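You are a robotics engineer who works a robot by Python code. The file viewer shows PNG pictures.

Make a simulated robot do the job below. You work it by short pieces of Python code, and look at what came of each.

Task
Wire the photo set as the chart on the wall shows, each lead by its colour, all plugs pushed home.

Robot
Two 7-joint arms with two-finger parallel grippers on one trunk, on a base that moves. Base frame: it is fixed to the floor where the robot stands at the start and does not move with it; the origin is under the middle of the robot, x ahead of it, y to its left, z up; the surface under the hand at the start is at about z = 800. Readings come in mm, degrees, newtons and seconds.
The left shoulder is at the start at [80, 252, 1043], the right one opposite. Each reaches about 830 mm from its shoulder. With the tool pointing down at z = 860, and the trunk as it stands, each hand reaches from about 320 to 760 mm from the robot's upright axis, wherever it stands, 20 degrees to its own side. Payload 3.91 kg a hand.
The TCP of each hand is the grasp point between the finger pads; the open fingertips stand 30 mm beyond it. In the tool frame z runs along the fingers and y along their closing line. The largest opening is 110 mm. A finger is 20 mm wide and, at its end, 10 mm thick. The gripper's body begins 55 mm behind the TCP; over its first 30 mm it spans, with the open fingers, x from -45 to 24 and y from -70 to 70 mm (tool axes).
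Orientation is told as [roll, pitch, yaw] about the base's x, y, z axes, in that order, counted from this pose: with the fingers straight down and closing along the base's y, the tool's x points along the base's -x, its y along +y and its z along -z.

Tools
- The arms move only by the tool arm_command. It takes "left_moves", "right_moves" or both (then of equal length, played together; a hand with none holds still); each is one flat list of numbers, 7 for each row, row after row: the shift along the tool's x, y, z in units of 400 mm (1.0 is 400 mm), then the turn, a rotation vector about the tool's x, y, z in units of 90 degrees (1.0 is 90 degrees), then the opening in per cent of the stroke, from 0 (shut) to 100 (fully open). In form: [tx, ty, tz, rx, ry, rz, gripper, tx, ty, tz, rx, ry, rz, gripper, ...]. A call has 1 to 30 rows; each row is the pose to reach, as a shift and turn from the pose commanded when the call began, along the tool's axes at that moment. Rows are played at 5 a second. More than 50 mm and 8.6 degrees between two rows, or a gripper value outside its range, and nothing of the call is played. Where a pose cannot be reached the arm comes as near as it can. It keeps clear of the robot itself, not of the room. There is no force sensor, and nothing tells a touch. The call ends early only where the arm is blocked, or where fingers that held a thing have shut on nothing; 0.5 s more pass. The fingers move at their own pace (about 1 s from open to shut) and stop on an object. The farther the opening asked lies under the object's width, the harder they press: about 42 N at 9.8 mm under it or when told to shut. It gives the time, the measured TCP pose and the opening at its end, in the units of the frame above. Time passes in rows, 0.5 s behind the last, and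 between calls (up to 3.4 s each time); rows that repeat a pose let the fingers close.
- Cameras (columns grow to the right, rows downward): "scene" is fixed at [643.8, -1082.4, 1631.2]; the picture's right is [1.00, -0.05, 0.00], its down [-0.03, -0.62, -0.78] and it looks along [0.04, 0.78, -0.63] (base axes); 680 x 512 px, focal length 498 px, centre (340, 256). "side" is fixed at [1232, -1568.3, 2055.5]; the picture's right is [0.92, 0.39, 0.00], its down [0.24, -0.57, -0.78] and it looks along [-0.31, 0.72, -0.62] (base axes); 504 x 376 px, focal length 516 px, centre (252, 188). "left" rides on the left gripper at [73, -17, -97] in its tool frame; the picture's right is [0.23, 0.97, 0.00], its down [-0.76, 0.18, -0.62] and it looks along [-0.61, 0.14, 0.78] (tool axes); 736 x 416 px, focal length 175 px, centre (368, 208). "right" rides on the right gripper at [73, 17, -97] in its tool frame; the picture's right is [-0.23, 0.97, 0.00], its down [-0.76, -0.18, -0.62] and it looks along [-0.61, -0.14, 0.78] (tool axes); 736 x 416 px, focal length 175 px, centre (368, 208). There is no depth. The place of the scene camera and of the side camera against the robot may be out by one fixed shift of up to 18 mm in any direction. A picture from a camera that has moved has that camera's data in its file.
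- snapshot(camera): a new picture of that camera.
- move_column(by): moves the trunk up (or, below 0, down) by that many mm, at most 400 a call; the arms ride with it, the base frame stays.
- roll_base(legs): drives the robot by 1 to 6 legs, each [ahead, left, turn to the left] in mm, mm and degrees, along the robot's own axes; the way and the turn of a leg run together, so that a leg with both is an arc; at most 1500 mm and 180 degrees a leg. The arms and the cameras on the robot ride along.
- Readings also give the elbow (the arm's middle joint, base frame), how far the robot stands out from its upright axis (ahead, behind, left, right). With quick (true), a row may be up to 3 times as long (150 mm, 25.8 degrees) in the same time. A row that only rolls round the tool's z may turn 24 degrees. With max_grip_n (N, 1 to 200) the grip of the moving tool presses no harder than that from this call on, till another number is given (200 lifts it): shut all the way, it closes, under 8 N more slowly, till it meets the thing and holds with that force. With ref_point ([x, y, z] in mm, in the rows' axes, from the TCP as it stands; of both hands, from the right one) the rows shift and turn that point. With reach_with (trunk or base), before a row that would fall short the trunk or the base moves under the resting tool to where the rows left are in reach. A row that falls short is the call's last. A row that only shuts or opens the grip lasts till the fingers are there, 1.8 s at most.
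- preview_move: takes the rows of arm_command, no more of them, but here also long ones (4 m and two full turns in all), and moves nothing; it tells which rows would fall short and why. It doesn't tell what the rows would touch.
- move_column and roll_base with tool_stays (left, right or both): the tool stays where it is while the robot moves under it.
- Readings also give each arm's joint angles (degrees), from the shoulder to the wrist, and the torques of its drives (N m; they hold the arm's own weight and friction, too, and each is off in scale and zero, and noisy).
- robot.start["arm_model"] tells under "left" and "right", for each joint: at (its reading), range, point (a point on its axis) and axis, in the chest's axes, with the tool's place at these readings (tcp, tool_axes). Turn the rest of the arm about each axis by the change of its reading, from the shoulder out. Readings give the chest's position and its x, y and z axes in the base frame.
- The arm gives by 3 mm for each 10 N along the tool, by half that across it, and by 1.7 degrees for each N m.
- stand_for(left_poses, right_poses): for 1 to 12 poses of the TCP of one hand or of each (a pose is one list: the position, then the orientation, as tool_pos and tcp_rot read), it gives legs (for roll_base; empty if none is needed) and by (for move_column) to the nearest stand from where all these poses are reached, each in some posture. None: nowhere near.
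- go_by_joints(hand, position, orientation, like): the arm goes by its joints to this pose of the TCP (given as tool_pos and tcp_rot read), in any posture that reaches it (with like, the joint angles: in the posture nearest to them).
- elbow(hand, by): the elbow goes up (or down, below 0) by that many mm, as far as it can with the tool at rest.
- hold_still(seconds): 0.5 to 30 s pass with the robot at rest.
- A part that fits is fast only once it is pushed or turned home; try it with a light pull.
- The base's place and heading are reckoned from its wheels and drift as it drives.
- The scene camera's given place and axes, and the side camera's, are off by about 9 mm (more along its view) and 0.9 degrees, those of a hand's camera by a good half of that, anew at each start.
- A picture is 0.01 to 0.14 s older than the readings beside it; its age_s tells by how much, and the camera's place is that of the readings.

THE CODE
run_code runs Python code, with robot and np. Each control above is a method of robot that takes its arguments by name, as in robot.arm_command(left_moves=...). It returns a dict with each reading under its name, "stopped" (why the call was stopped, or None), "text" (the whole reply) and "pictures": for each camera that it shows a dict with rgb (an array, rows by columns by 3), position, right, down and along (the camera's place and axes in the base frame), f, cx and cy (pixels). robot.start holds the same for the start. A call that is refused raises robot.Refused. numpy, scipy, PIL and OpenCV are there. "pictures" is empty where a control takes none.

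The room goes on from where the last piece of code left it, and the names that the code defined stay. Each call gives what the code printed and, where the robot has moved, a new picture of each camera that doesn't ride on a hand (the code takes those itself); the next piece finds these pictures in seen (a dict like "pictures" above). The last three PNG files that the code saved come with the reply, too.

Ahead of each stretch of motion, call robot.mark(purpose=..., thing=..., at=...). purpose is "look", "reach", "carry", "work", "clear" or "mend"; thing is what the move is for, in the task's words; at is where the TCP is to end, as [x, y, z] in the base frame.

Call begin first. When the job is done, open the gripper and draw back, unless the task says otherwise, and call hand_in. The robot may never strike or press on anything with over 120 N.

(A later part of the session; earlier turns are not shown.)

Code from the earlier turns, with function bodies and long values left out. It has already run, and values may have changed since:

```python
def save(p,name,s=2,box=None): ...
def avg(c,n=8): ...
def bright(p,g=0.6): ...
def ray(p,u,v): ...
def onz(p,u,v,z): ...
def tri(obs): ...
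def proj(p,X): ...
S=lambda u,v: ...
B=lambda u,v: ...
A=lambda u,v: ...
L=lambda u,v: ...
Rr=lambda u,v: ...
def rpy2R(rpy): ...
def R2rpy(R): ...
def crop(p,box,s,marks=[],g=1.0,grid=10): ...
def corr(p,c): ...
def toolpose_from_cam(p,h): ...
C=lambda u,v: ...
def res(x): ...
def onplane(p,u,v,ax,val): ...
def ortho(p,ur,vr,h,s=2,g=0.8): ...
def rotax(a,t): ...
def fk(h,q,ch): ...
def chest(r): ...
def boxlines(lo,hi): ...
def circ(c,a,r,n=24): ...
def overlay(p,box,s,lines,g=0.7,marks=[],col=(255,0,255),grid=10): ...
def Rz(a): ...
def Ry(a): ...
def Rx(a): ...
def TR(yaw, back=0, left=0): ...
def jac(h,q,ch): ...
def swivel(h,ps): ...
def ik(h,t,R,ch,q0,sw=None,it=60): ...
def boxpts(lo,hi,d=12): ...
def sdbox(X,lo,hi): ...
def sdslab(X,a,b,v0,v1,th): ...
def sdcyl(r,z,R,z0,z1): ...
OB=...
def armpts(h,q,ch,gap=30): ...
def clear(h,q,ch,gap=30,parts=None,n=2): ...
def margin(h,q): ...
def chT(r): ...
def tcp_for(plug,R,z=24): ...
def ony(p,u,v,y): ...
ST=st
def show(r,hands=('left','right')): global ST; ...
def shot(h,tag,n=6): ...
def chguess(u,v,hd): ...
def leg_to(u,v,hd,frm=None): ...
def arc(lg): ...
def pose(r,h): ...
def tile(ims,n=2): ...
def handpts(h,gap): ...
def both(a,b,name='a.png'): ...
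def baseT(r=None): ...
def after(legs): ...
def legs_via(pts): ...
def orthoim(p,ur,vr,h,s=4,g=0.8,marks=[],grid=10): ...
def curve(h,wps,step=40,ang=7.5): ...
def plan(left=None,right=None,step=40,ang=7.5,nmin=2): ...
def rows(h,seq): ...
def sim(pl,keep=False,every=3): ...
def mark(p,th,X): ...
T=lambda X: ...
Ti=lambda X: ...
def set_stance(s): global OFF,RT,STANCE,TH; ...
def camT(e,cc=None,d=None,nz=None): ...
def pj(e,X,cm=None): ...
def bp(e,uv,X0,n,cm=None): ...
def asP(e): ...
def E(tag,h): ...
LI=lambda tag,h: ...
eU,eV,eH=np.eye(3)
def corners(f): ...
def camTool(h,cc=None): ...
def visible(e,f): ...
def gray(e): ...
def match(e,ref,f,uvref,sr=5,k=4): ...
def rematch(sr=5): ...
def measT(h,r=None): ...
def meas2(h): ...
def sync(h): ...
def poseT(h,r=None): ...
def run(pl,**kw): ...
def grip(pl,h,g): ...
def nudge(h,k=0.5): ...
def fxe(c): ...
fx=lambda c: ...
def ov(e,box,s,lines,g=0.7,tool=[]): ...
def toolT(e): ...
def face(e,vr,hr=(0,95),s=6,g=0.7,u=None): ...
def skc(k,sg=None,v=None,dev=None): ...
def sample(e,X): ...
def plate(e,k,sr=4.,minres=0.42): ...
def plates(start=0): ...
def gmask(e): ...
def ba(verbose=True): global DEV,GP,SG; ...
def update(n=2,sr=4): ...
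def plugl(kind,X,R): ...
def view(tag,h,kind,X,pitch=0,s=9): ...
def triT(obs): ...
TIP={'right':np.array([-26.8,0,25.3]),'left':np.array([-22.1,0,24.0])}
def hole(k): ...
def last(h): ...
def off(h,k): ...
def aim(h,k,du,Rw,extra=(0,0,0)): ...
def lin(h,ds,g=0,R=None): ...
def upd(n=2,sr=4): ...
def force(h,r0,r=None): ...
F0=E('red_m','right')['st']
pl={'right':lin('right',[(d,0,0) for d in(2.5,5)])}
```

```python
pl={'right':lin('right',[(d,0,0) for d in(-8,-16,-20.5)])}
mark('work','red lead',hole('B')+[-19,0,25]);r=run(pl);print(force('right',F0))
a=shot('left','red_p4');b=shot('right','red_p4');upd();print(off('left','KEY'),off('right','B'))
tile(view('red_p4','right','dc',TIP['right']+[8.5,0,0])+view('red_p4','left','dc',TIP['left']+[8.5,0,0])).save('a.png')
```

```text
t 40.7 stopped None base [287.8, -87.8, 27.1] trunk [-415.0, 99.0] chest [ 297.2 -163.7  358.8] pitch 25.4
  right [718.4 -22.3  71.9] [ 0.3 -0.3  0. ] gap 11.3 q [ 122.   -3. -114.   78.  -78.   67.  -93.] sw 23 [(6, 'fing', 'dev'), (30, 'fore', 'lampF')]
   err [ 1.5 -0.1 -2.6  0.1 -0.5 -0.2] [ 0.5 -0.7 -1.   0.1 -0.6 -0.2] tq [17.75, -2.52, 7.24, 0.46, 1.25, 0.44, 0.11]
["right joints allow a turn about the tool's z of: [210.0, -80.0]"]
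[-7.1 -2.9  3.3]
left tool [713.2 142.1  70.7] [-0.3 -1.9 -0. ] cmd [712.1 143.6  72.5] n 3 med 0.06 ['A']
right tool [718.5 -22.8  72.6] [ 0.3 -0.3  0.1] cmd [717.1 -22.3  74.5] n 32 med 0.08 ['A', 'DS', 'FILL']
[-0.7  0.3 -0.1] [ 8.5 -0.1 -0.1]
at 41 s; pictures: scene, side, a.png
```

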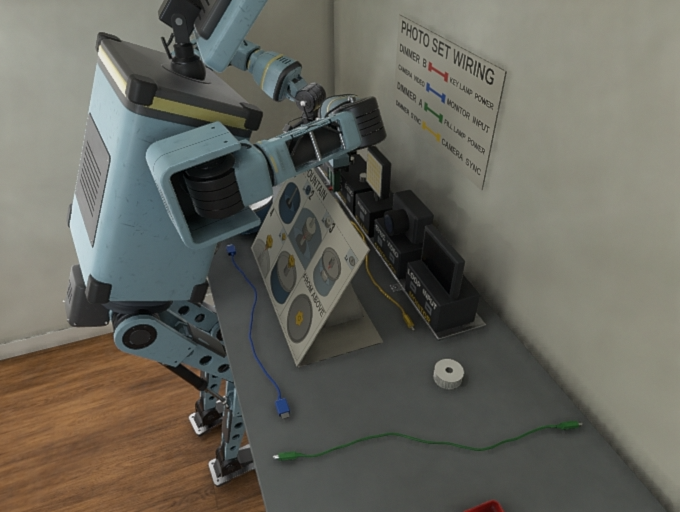

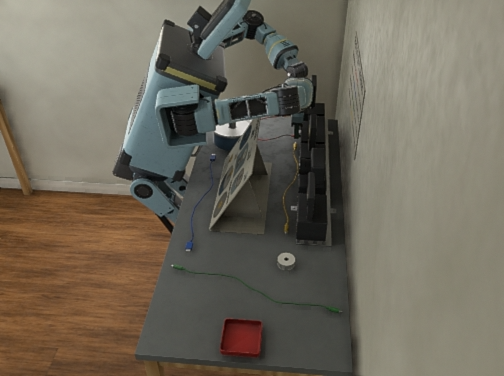

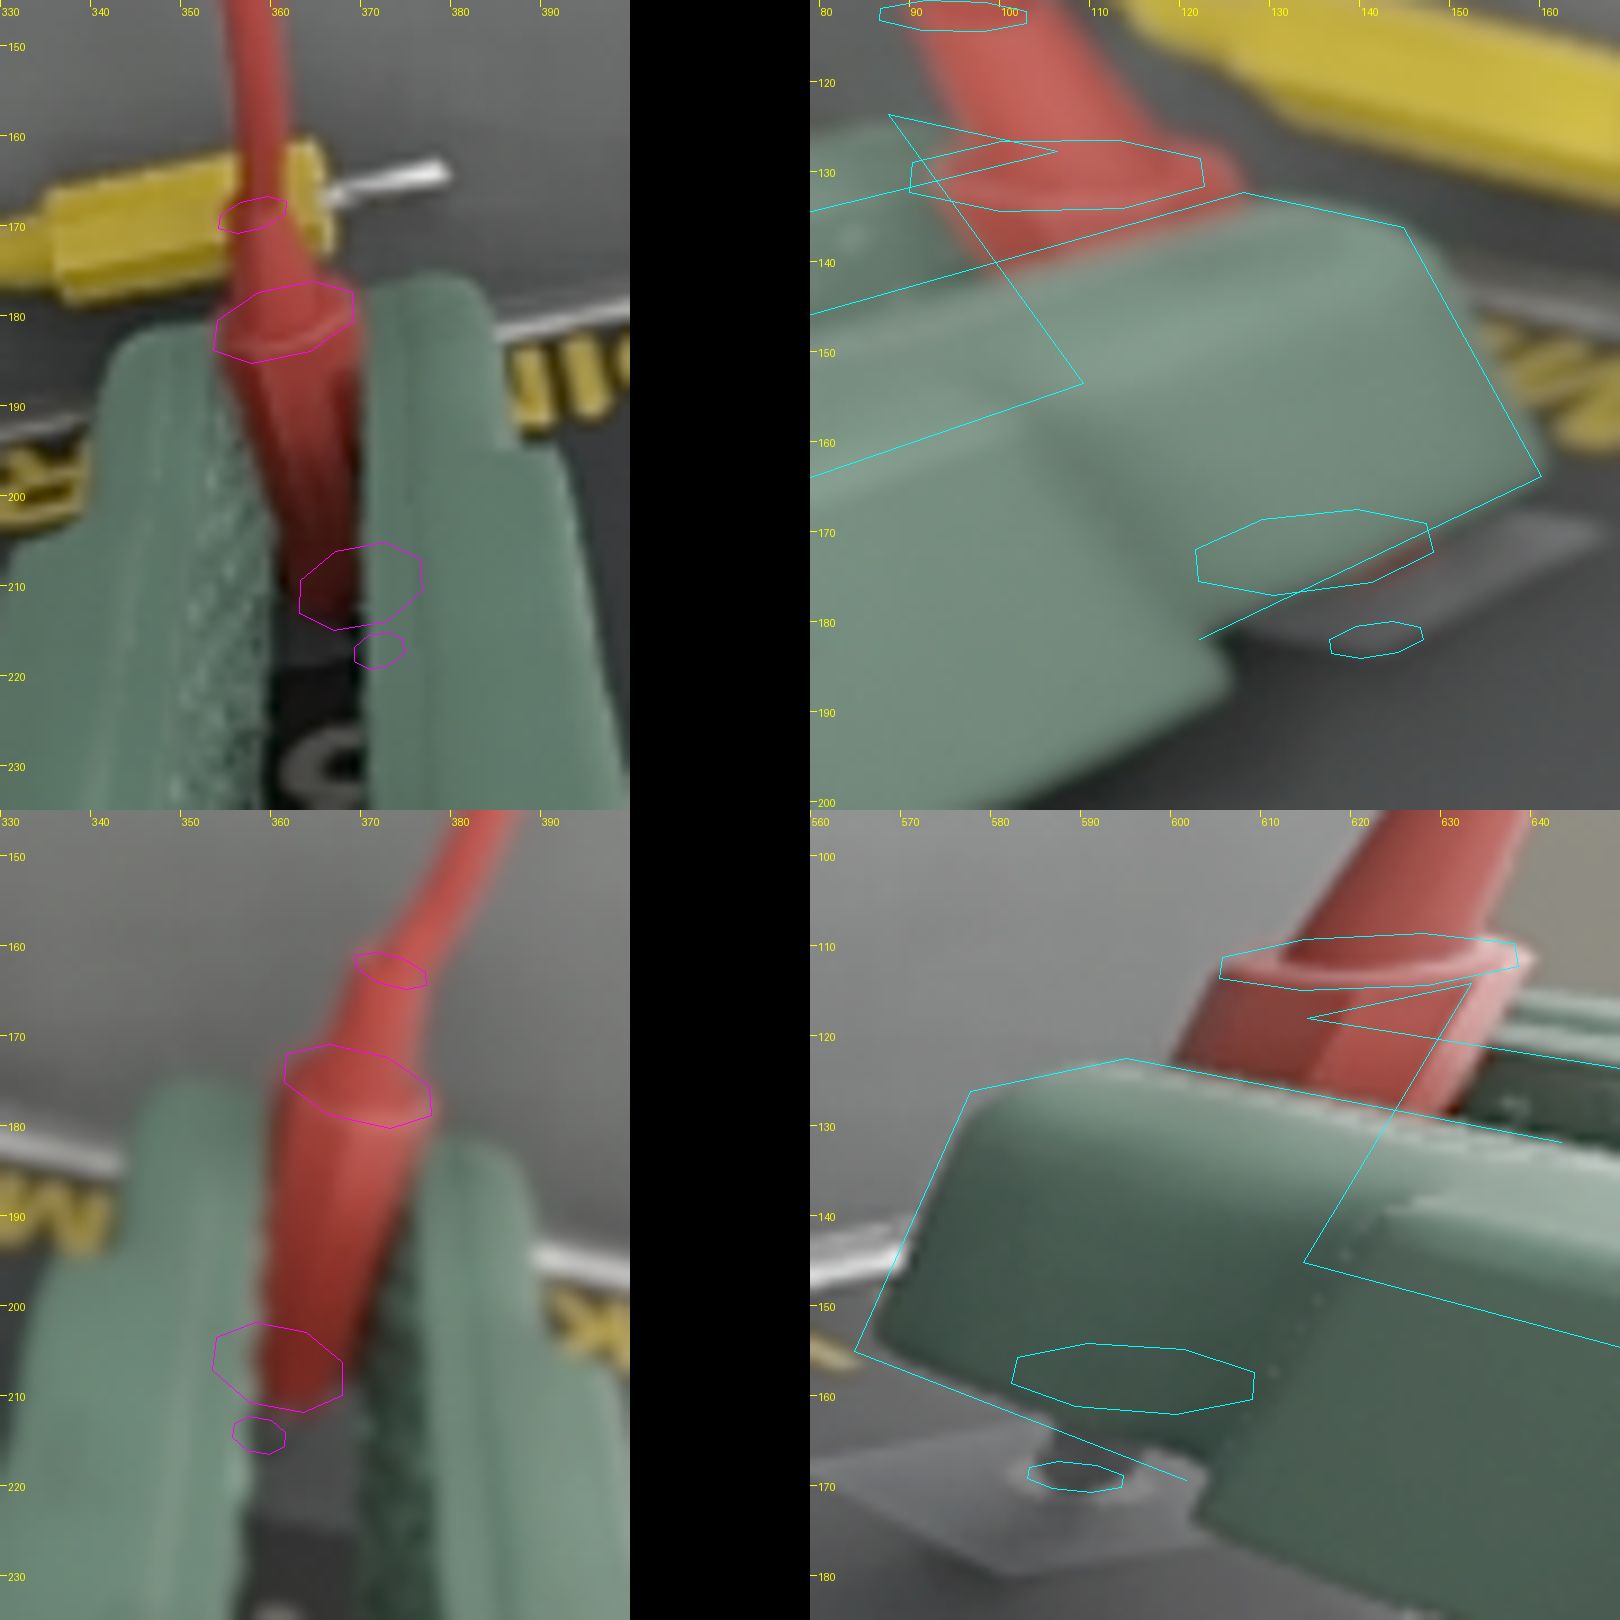

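```python
def pushseq(h,ds,comp=0.,extra=(0,0,0)):
    t,R=poseT(h);tip=t+R@TIP[h];o=[]
    for d in ds:
        Rn=Ry(-comp*d/ds[-1])@R;o.append((tip+[d,0,0]+extra-Rn@TIP[h],Rn,0))
    return o
mark('clear','red lead',hole('B')+[-18,0,25])
r=run({'right':lin('right',[(2.3,0,-0.6)])+lin('right',[(2.3,0,-0.6)],28)});F0=r
pl={'left':pushseq('left',[1.5,4,8,12,16,20,23],1.3,(0,-0.2,0))}
mark('work','red lead',hole('KEY')+[-14,0,24]);r=run(pl);print(force('left',F0))
a=shot('left','red_p5');b=shot('right','red_p5');upd();print(off('left','KEY'))
tile(view('red_p5','right','dc',TIP['right']+[8.5,0,0])+view('red_p5','left','dc',TIP['left']+[8.5,0,0])).save('a.png')
```

```text
t 41.4 stopped None base [287.4, -87.9, 27.1] trunk [-415.0, 99.0] chest [ 295.8 -163.2  359. ] pitch 25.4
  right [717.1 -22.4  72.6] [0.4 0.1 0.2] gap 28.3 q [ 121.   -3. -114.   78.  -78.   67.  -93.] sw 23 [(9, 'fing', 'dev'), (30, 'fore', 'lampF')]
   err [-2.3 -0.1 -1.3  0.2 -0.1 -0.1] [-3.1 -0.4 -2.2  0.2 -0.1 -0. ] tq [18.19, 0.89, 7.48, -1.67, 0.13, 0.11, -0.08]
["right joints allow a turn about the tool's z of: [220.0, -80.0]"]
t 43.1 stopped None base [287.3, -88.0, 27.1] trunk [-415.0, 99.0] chest [ 292.5 -163.6  359.2] pitch 25.2
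  left [723.2 142.9  71.7] [-0.1 -1.3  0.2] gap 11.4 q [ 124.   40. -118.   99.  -87.   66. -134.] sw 20 [(-1, 'box', 'lampK'), (3, 'fing', 'dev')]
   err [-11.5  -0.5  -0.3  -0.    1.9  -0. ] [-10.6  -0.9  -0.2  -0.    1.9  -0.2] tq [19.25, -1.61, 12.94, -9.62, -4.12, -3.92, 0.03]
["left joints allow a turn about the tool's z of: [30.0, -310.0]"]
[28.6  0.7 -7.6]
left tool [722.5 142.   71. ] [-0.1 -1.2  0.1] cmd [734.5 143.5  72. ] n 5 med 0.1 ['A']
right tool [714.2 -22.6  73.2] [ 0.4 -0.   0.2] cmd [719.3 -22.2  73.9] n 24 med 0.02 ['A', 'FILL']
[8.4 0.3 0. ]
at 43 s; pictures: scene, side, a.png
```

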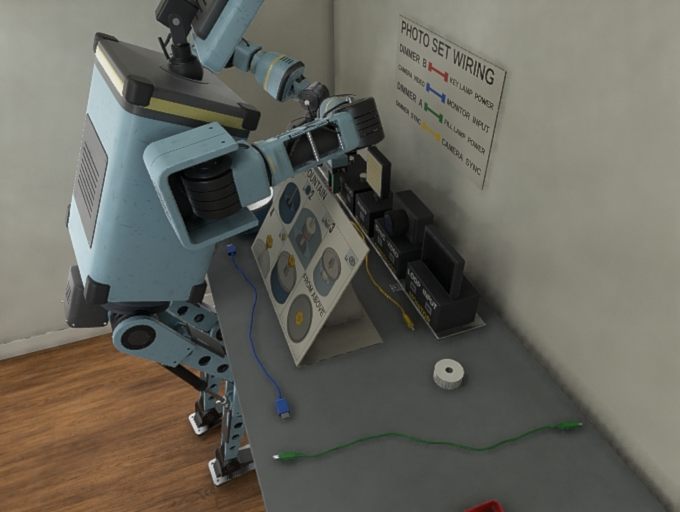

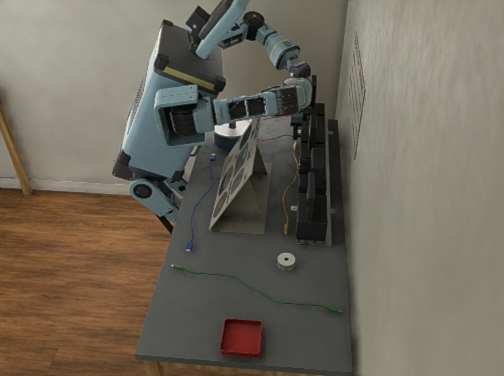

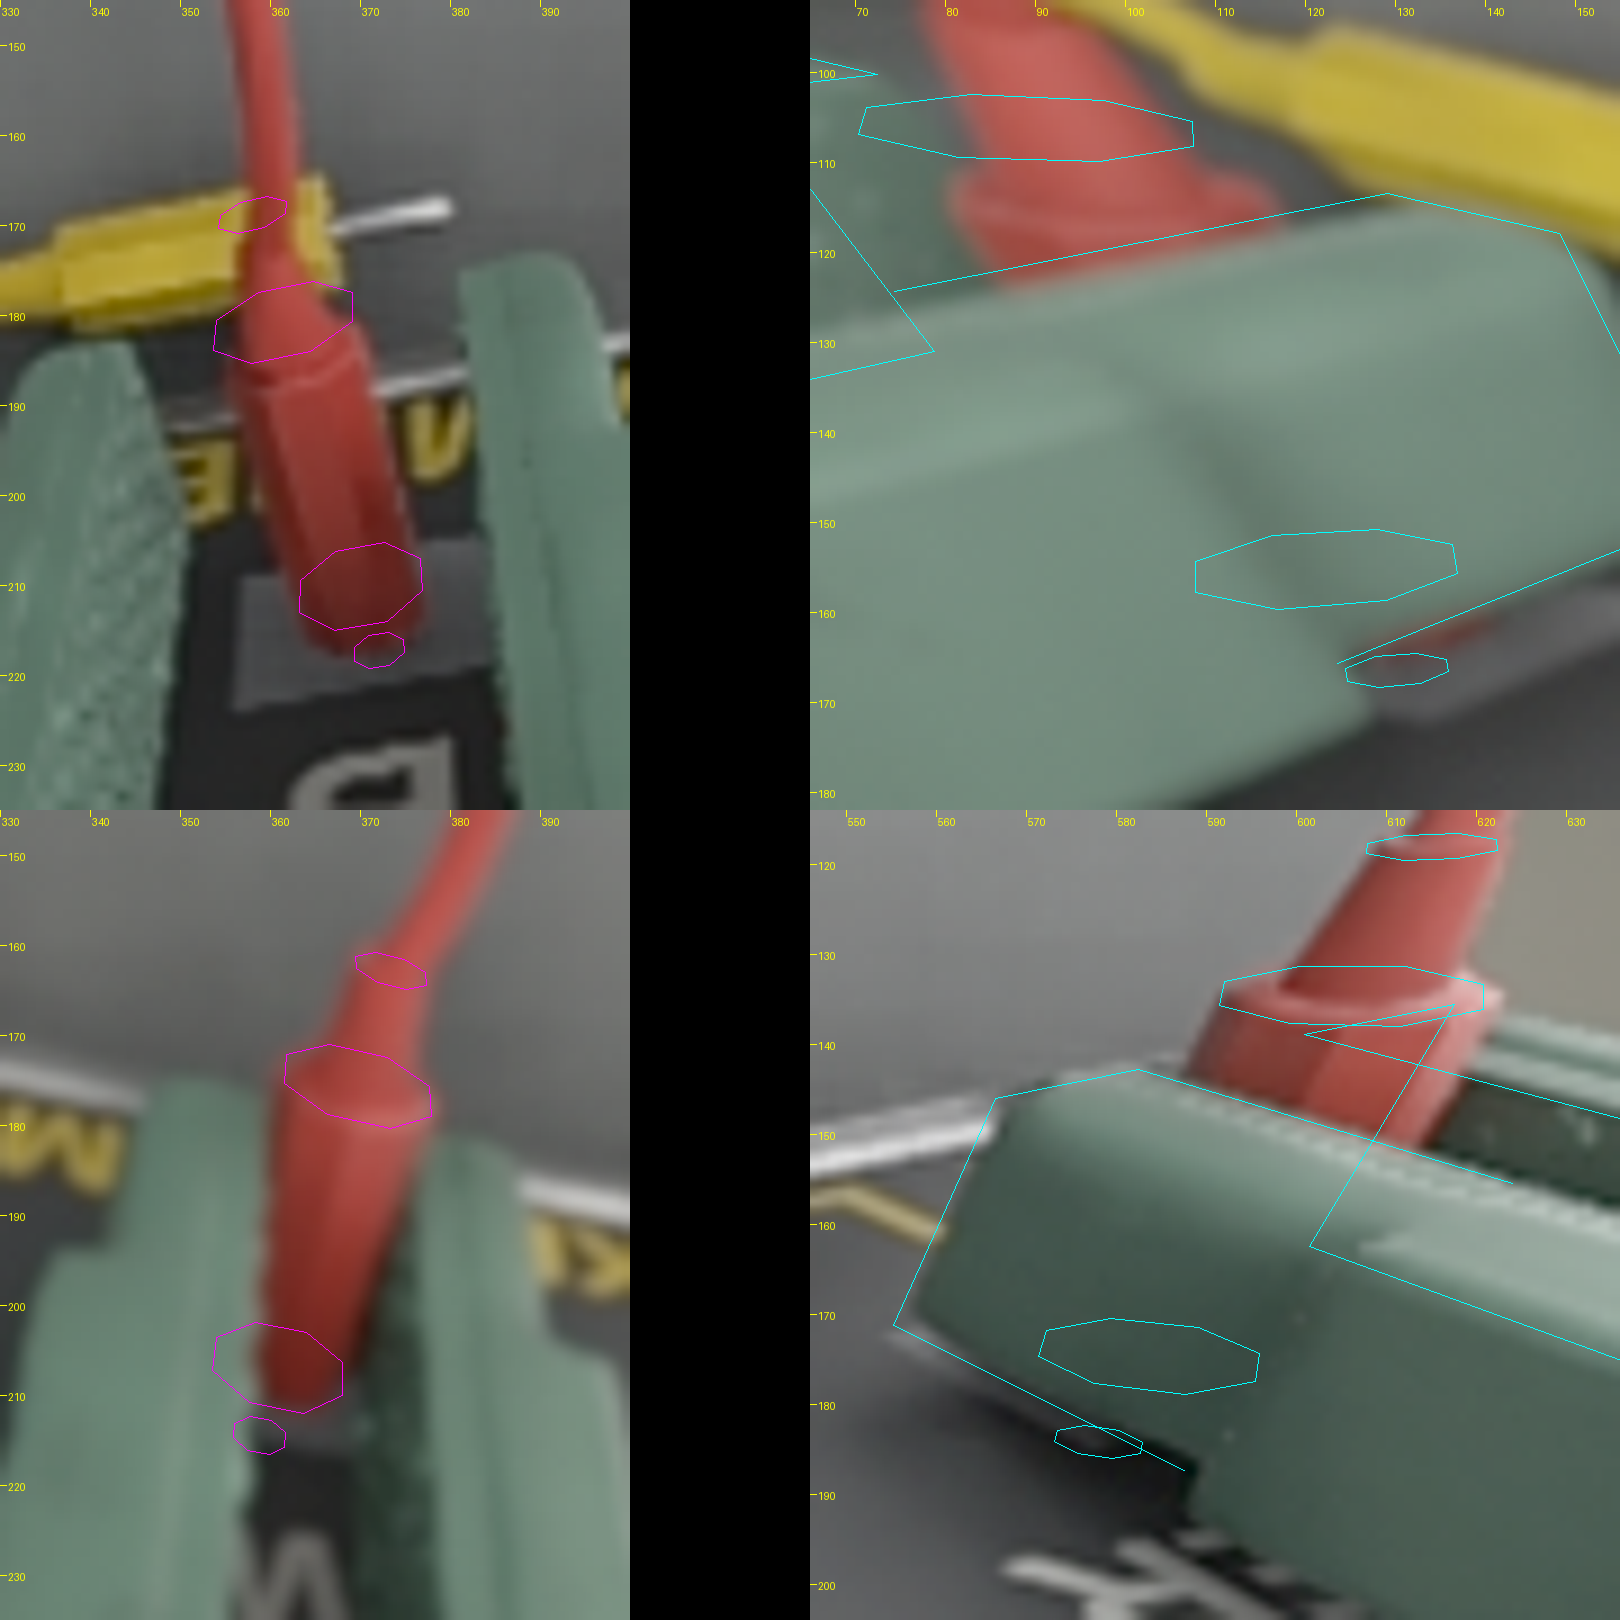

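```python
pl={'left':pushseq('left',[-6,-11.5,-14.3],-1.3)}
mark('work','red lead',hole('KEY')+[-15,0,24]);r=run(pl);print(force('left',F0))
a=shot('left','red_p6');upd(1);print(off('left','KEY'))
e=E('red_p5','right')
for n,uv in {'topedge':(560,243)}.items(): print(bp(e,uv,[738,0,0],eU))
tile([face(E('red_p5','right'),(-440,-100),(0,170),4),face(E('s1','right'),(-440,-100),(0,170),4)],1).save('a.png')
crop(fx('side'),(220,80,350,200),8,g=0.8).save('b.png')
tile([face(E('red_p5','right'),(-10,170),(-10,110),6),face(E('redL_pre','left'),(-10,170),(-10,110),6)],1).save('c.png')
```

```text
t 43.9 stopped None base [289.1, -86.7, 27.0] trunk [-415.0, 99.0] chest [ 296.2 -163.8  358.3] pitch 25.3
  left [722.8 143.   71.6] [-0.1 -1.6  0.1] gap 11.4 q [ 124.   41. -118.  100.  -88.   66. -133.] sw 20 [(1, 'box', 'lampK'), (4, 'fing', 'dev')]
   err [ 2.1 -0.5 -0.9 -0.   0.3 -0.1] [ 0.9 -0.9 -1.5  0.   0.1 -0.2] tq [15.25, -0.18, 8.31, -2.19, -0.6, 0.24, 0.11]
["left joints allow a turn about the tool's z of: [40.0, -310.0]"]
[ 1.5  2.1 -0.1]
left tool [722.1 142.2  71.1] [-0.1 -1.7  0. ] cmd [720.7 143.5  72.5] n 5 med 0.09 ['A']
[8.1 0.4 0.3]
[738.   84.6 101.4]
at 44 s; pictures: scene, side, a.png, b.png, c.png
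```

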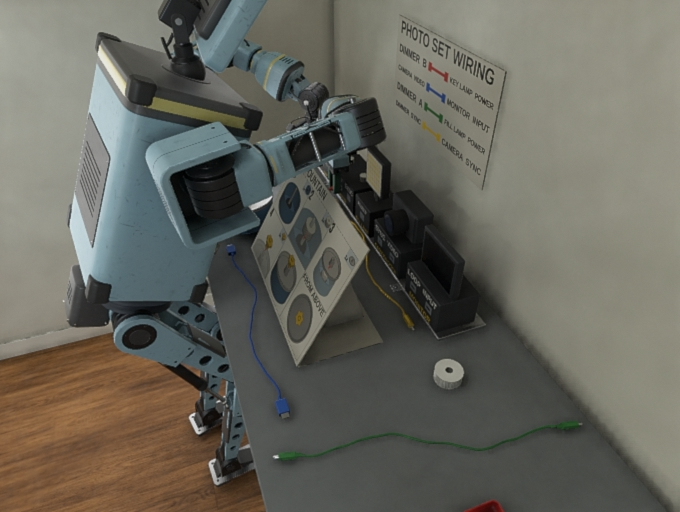

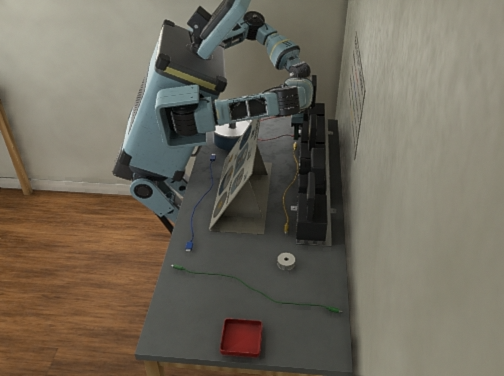

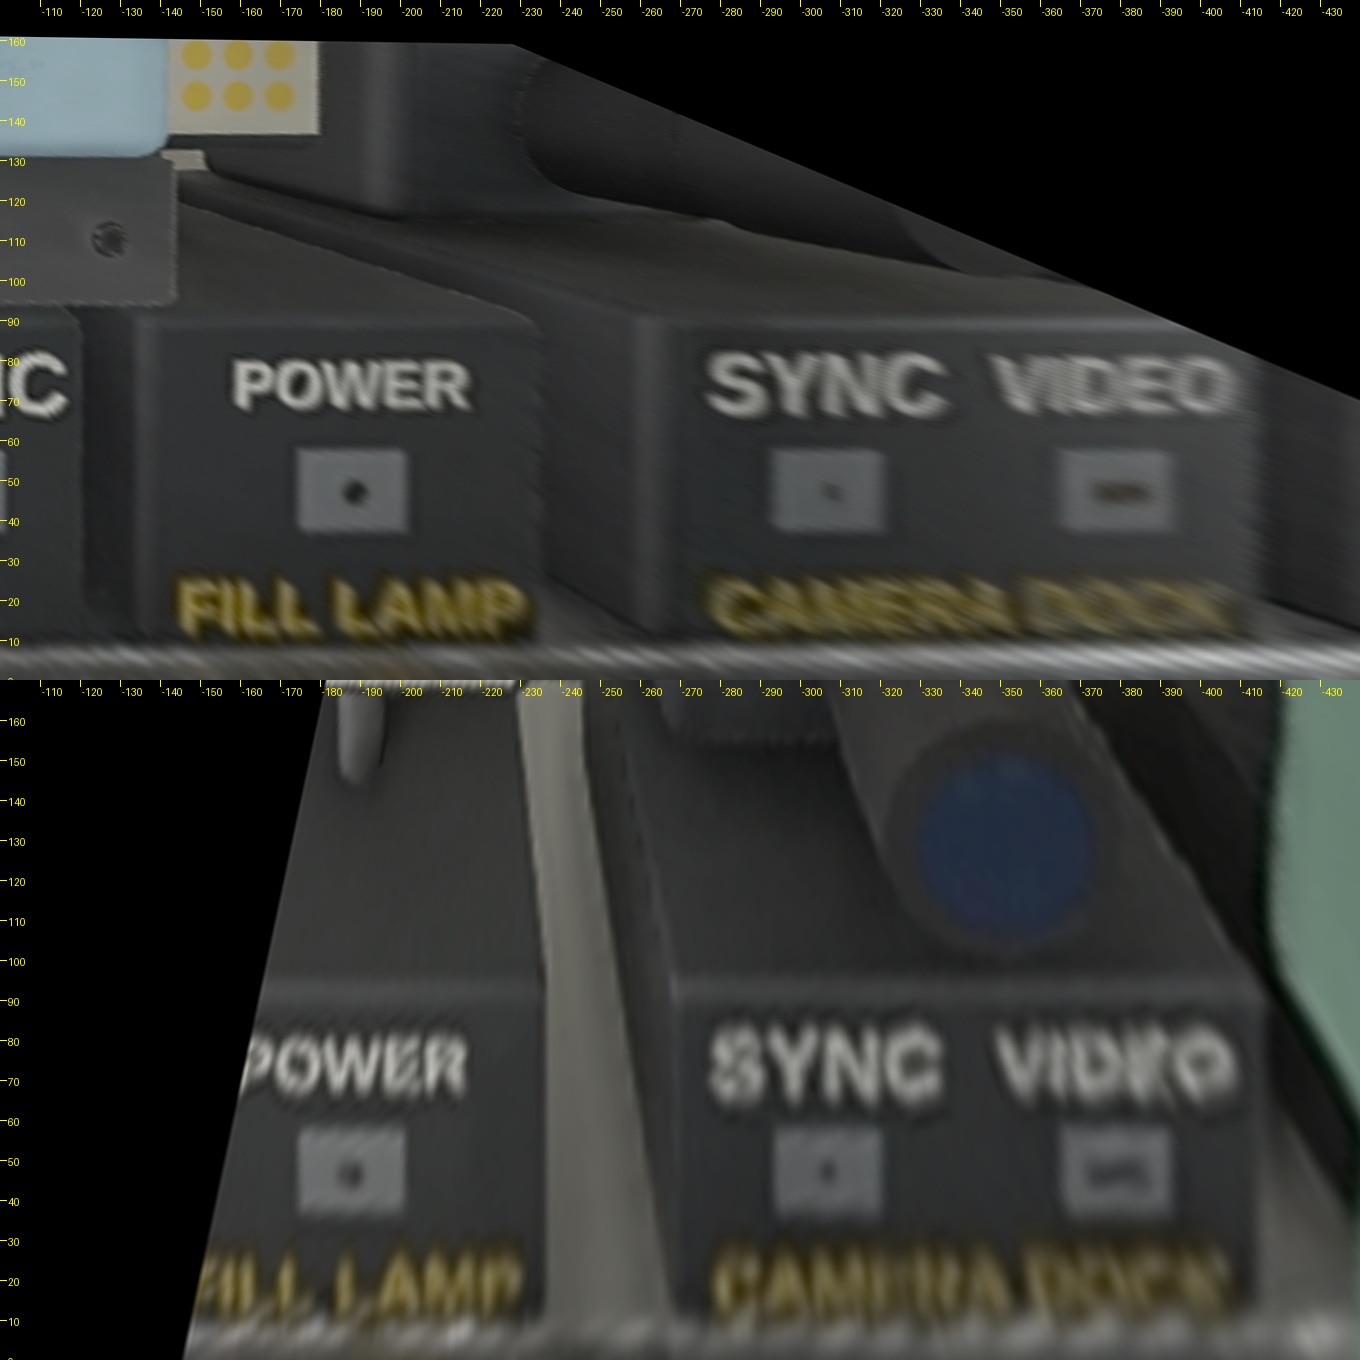

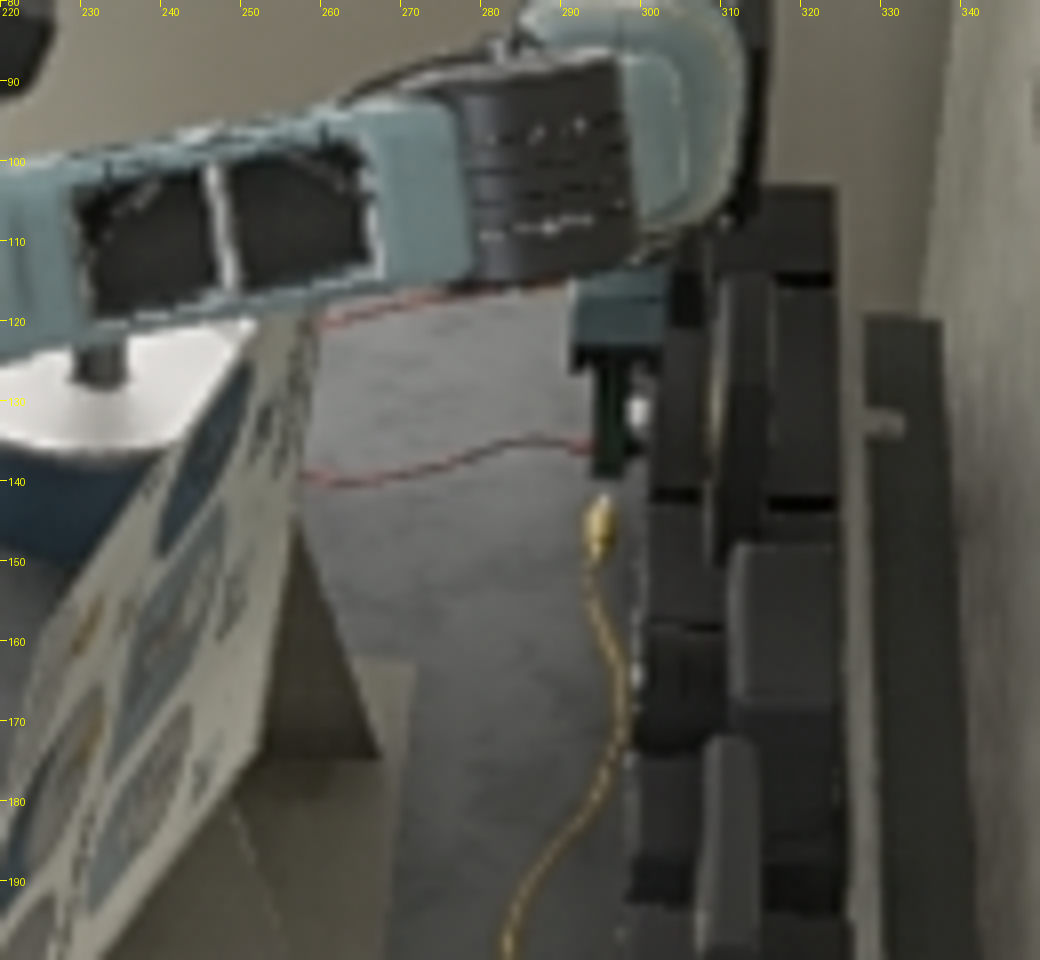

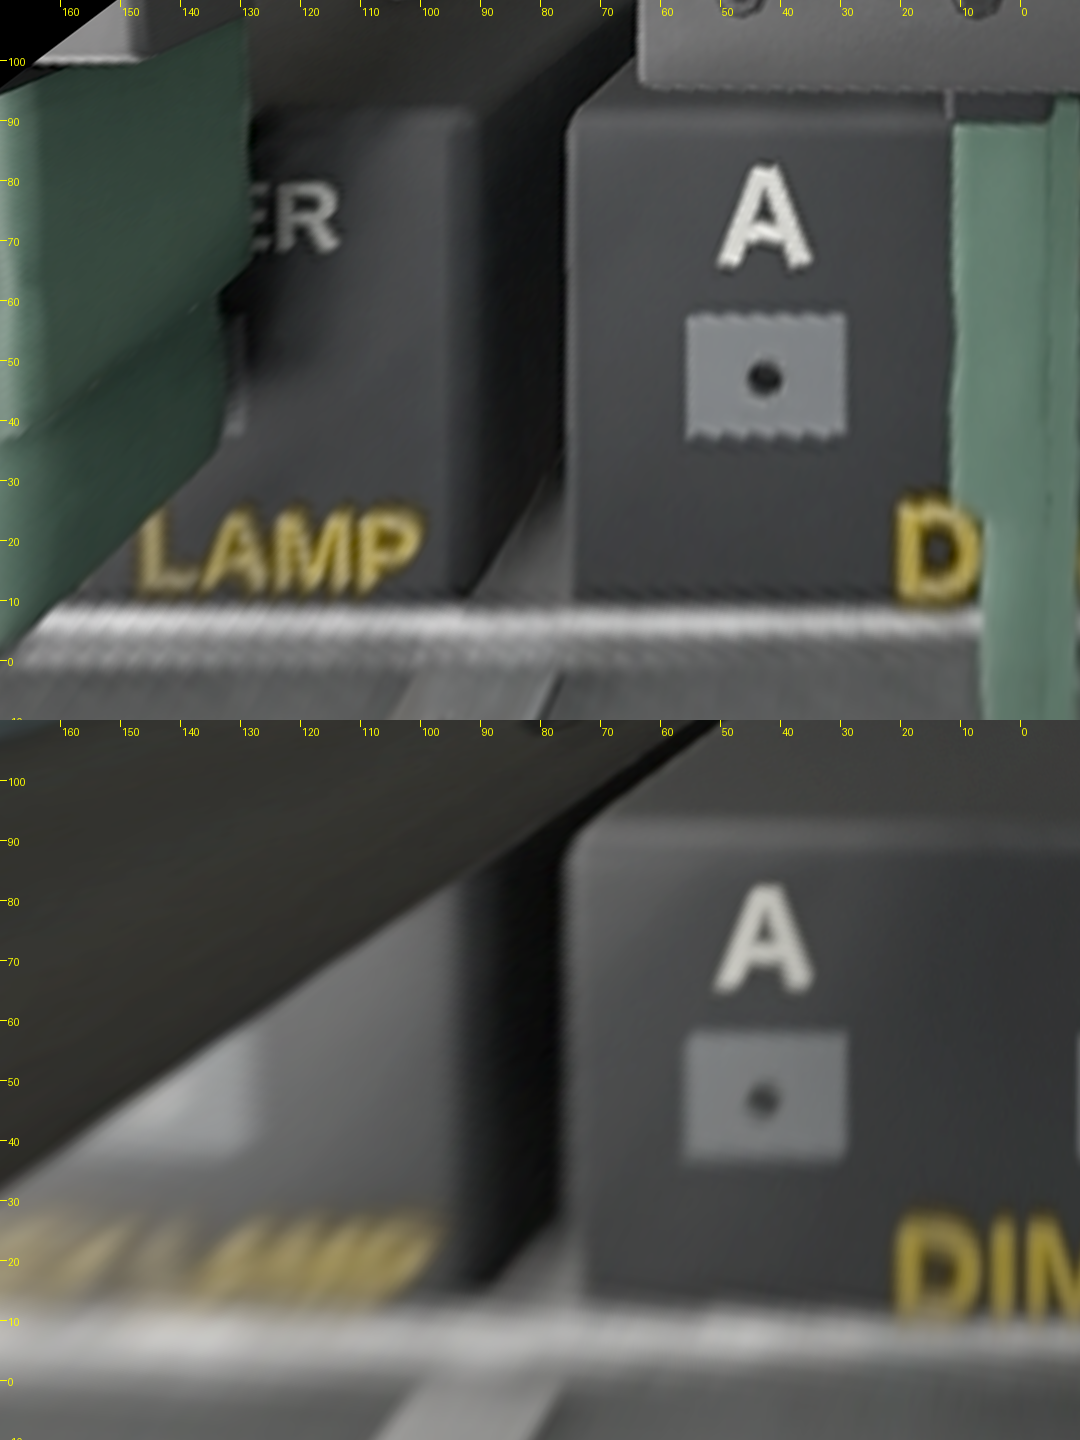

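```python
r=run({'left':lin('left',[(-3,0,0)])});print(force('left',F0))
a=shot('left','red_p7');upd(1);print(off('left','KEY'))
OB['dev']=lambda X:sdbox(X,(736.7,-605,0),(835,190,90))
OB['lens']=lambda X:sdcyl(np.hypot(X[:,1]+351,X[:,2]-128.5),X[:,0],30,736,780)
OB['knobs']=lambda X:np.minimum(sdcyl(np.hypot(X[:,0]-775,X[:,1]-26),X[:,2],11,90,106),sdcyl(np.hypot(X[:,0]-775,X[:,1]+72),X[:,2],11,90,106))
print(triT([('drag','right',443,(876-832)/2),('s1','left',208,120),('s2','left',245,76)]),triT([('drag','right',441,(1070-832)/2),('s1','left',164,13)]))
orthoim(LI('redR_pre','right'),(680,750),(-100,10),5.5,12).save('a.png')
```

```text
t 44.4 stopped None base [288.9, -86.8, 27.1] trunk [-415.0, 99.0] chest [ 296.4 -164.3  358.5] pitch 25.4
  left [722.5 142.4  70.8] [-0.3 -2.4 -0. ] gap 11.4 q [ 124.   42. -118.  101.  -89.   66. -132.] sw 20 [(2, 'box', 'lampK'), (5, 'fing', 'dev')]
   err [ 4.9 -1.  -1.7 -0.2 -0.5 -0.2] [ 4.  -0.8 -0.6 -0.1 -0.5 -0.3] tq [13.63, 0.65, 6.01, -0.64, 0.19, 1.29, 0.09]
["left joints allow a turn about the tool's z of: [40.0, -300.0]"]
[-4.7  3.1 -0.9]
left tool [721.8 142.4  71. ] [-0.3 -2.4 -0.1] cmd [717.7 143.4  72.5] n 5 med 0.05 ['A']
[8.1 0.6 0.5]
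(array([786.1,  31.9, 105. ]), array([0.5, 0.1, 0.3])) (array([786.4, -77. , 105. ]), array([0.2, 0.2]))
at 44 s; pictures: scene, side, a.png
```

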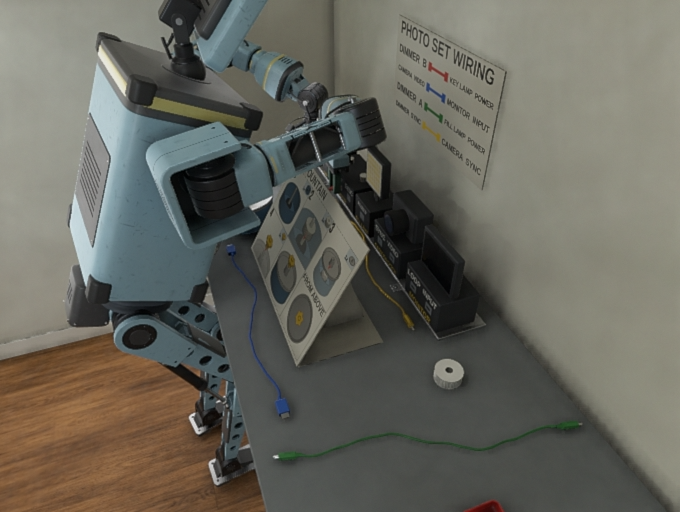

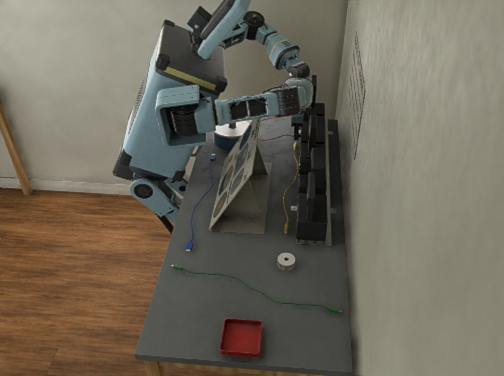

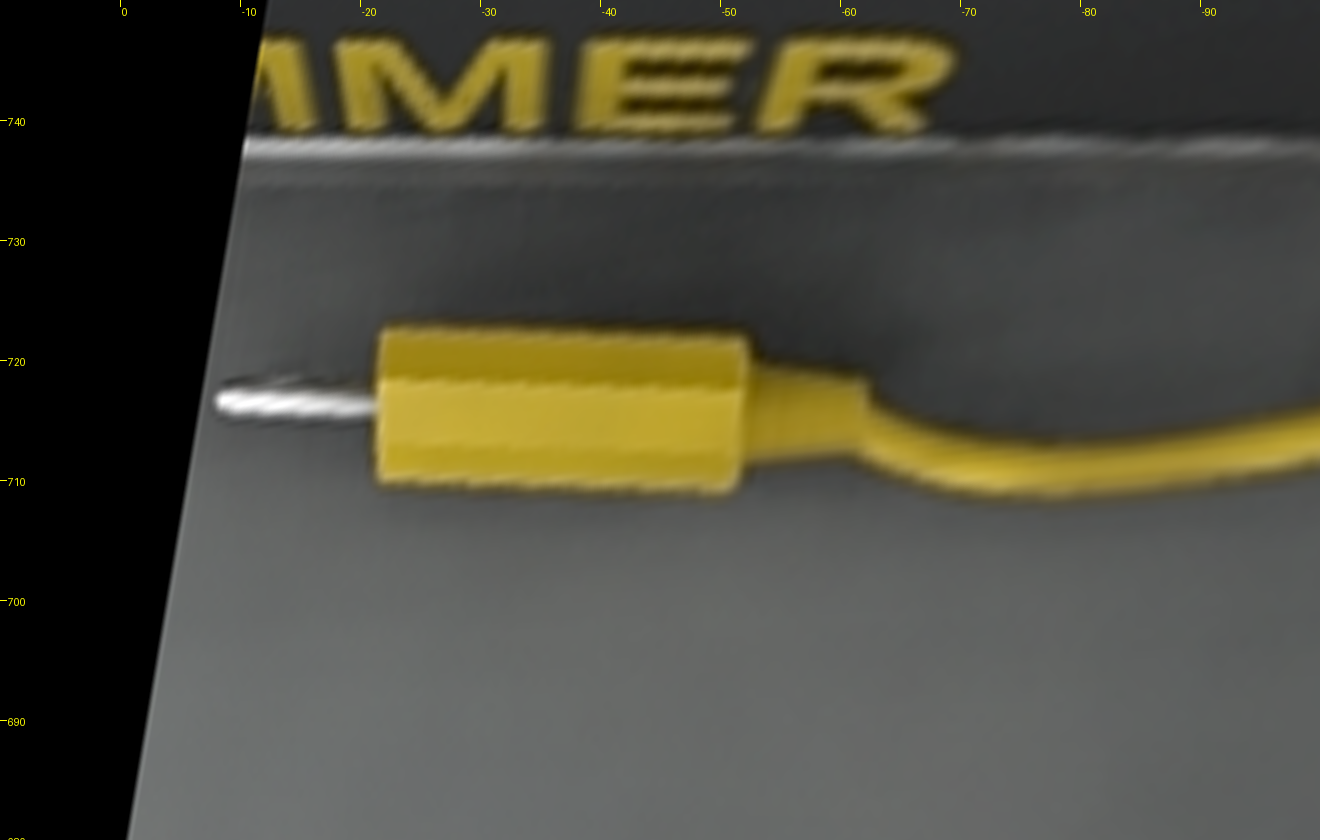

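```python
OB['knobs']=lambda X:np.minimum(sdcyl(np.hypot(X[:,0]-786,X[:,1]-32),X[:,2],11,90,106),sdcyl(np.hypot(X[:,0]-786,X[:,1]+77),X[:,2],11,90,106))
mark('clear','red lead',(712,140,115))
r=run({'left':lin('left',[(2.5,-0.3,-0.5)])+lin('left',[(2.5,-0.3,-0.5)],28)});nudge('left',0.7);nudge('right',0.7)
a=shot('left','red_done')
Ry_=TR(88,11);gy=tcp_for((714.5,-43,5.5),Ry_,26.3);pre=gy-Ry_[:,2]*62
pl=plan(left=[((712,140,112),TR(0,2),28,20),((700,70,135),TR(35,5),24),((700,-25,120),TR(80,10),21),(pre,Ry_,21,20)],right=[((712,-25,115),TR(0),28,20),((690,-130,230),TR(-35),28),((675,-250,310),TR(-90),28)],step=35)
sim(pl,True);crop(a,(320,145,410,235),9,g=0.7).save('a.png')
```

```text
t 45.7 stopped None base [288.7, -86.8, 27.1] trunk [-415.0, 99.0] chest [ 296.2 -163.6  358.4] pitch 25.3
  left [721.4 143.   70.2] [-0.2 -1.9 -0.1] gap 28.4 q [ 124.   41. -118.  100.  -88.   66. -132.] sw 20 [(2, 'box', 'lampK'), (4, 'fing', 'dev')]
   err [ 1.2 -0.1 -1.8 -0.1 -0.  -0.3] [ 1.   0.4 -1.9  0.  -0.1 -0.3] tq [14.85, -1.47, 8.39, -1.29, -0.19, 0.15, 0.07]
["left joints allow a turn about the tool's z of: [40.0, -310.0]"]
left 2 [711.  138.8 114.5] [ 131.   43. -118.  105.  -85.   69. -129.] m 28 sw 20 [(12, 'box', 'lampK'), (14, 'fing', 'dev')]
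left 5 [701.8  96.5 132.3] [ 133.   40. -117.  110.  -86.   69.  -99.] m 30 sw 20 [(20, 'fing', 'dev'), (21, 'box', 'lampK')]
left 8 [700.   47.3 134.2] [ 132.   34. -115.  111.  -88.   68.  -69.] m 32 sw 20 [(20, 'fing', 'dev'), (37, 'box', 'lampK')]
left 11 [700.   -0.7 127.4] [ 130.   27. -113.  111.  -92.   67.  -39.] m 32 sw 20 [(15, 'fing', 'dev'), (56, 'fing', 'knobs')]
left 14 [698.5 -38.2 102.2] [ 126.   21. -113.  110.  -98.   66.  -13.] m 33 sw 20 [(12, 'fing', 'dev'), (55, 'cam', 'lampF')]
left 15 [697.7 -43.   92.2] [ 125.   20. -114.  110. -100.   66.  -10.] m 33 sw 20 [(13, 'fing', 'dev'), (52, 'cam', 'lampF')]
right 2 [711.4 -25.6 119. ] [ 126.   -1. -111.   82.  -76.   71.  -90.] m 21 sw 23 [(15, 'fing', 'dev'), (58, 'fing', 'knobs')]
right 5 [697.1 -87.4 194.5] [ 135.   10. -107.   97.  -72.   75.  -66.] m 33 sw 23 [(47, 'box', 'lampF'), (64, 'rail', 'lampF')]
right 8 [ 686.6 -152.4  248.2] [ 143.   22. -106.  108.  -67.   78.  -47.] m 27 sw 23 [(55, 'fing', 'lampF'), (60, 'rail', 'board')]
right 11 [ 679.4 -201.9  286.1] [ 150.   30. -107.  113.  -62.   81.  -29.] m 20 sw 23 [(64, 'fing', 'board'), (69, 'fing', 'lampF')]
right 14 [ 675.3 -243.9  308.4] [ 155.   37. -110.  117.  -59.   82.  -12.] m 14 sw 23 [(65, 'fing', 'board'), (87, 'fing', 'lampF')]
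right 15 [ 675. -250.  310.] [ 156.   37. -110.  117.  -59.   82.   -9.] m 13 sw 23 [(66, 'fing', 'board'), (88, 'fing', 'lampF')]
every row is in reach
at 46 s; pictures: scene, side, a.png
```

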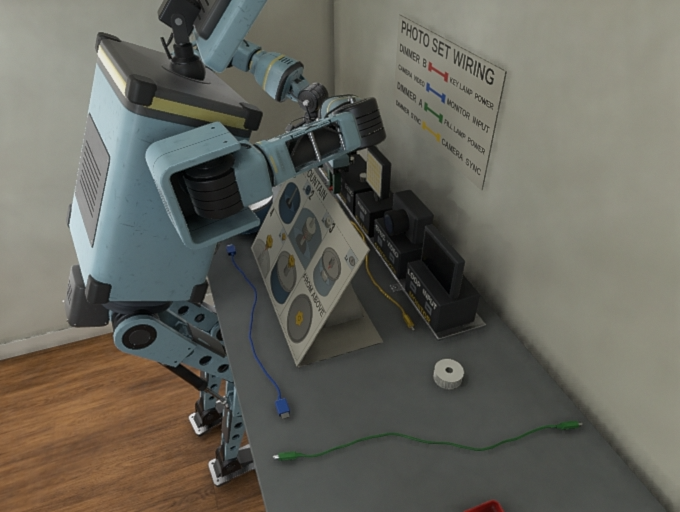

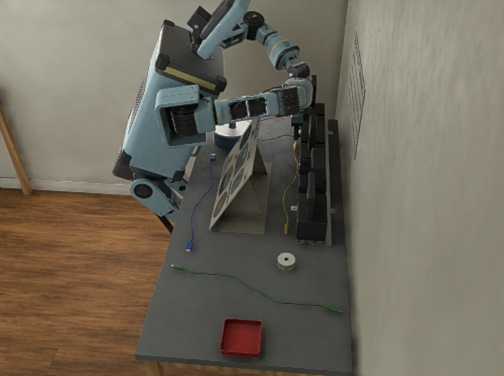

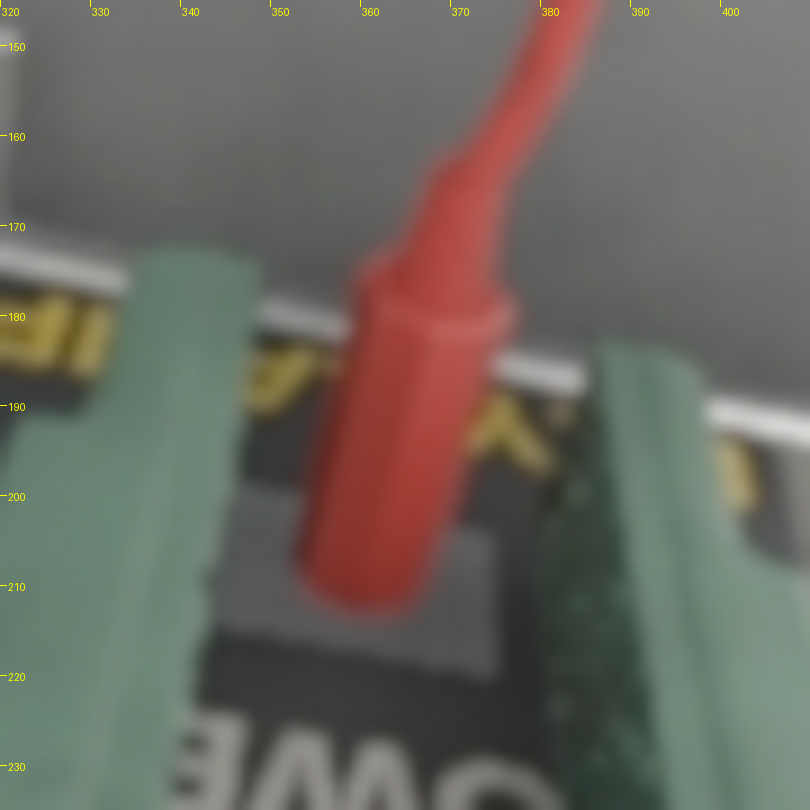

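```python
mark('reach','yellow lead',pre);r=run(pl);nudge('left');nudge('right')
b=shot('right','yelL_pre');a=shot('left','yelL_pre');upd();both(a,b)
def view1(e,items,box,s=8,g=0.7):
    ls=[]
    for kind,X,R in items: ls+=plugl(kind,np.array(X,float),R)
    return ov(e,box,s,ls,g)
view1(last('left'),[('jack',(716.4,-21.5,5.5),TR(88)),('dc',hole('B'),TR(0))],(290,120,440,260)).save('b.png')
```

```text
t 49.5 stopped None base [288.7, -86.8, 27.1] trunk [-415.0, 99.0] chest [ 294.4 -164.9  360.1] pitch 25.2
  left [698.4 -44.9  92.1] [-11.1  -0.2  88.2] gap 22.4 q [ 127.   19. -116.  110.  -99.   64.   -9.] sw 22 [(13, 'fing', 'dev'), (53, 'cam', 'lampF')]
  right [ 675.5 -250.1  311.7] [  0.1  -0.1 -90. ] gap 28.3 q [ 153.   38. -106.  117.  -61.   85.   -7.] sw 20 [(66, 'fing', 'board'), (88, 'fing', 'lampF')]
   err [ 0.7 -1.9 -0.1 -0.2 -0.1  0.1] [-0.4 -1.8 -1.3 -0.1 -0.2  0.3] tq [15.2, 0.39, 8.06, -1.56, -0.37, 0.04, 0.06]
   err [ 0.5 -0.1  1.7 -0.1 -0.1 -0. ] [ 0.9 -0.2  1.2 -0.1 -0.   0. ] tq [14.47, -3.14, 6.91, -4.44, 0.09, 0.07, -0.14]
["left joints allow a turn about the tool's z of: [160.0, -200.0]", "right joints allow a turn about the tool's z of: [190.0, -170.0]"]
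right tool [ 675.8 -250.   311.4] [  0.1  -0.1 -90. ] cmd [ 675.2 -250.2  310.7] n 2 med 0.08 []
left tool [697.3 -45.7  91.6] [-11.1  -0.2  88.2] cmd [697.6 -44.   91.8] n 4 med 0.14 ['DS']
at 49 s; pictures: scene, side, a.png, b.png
```

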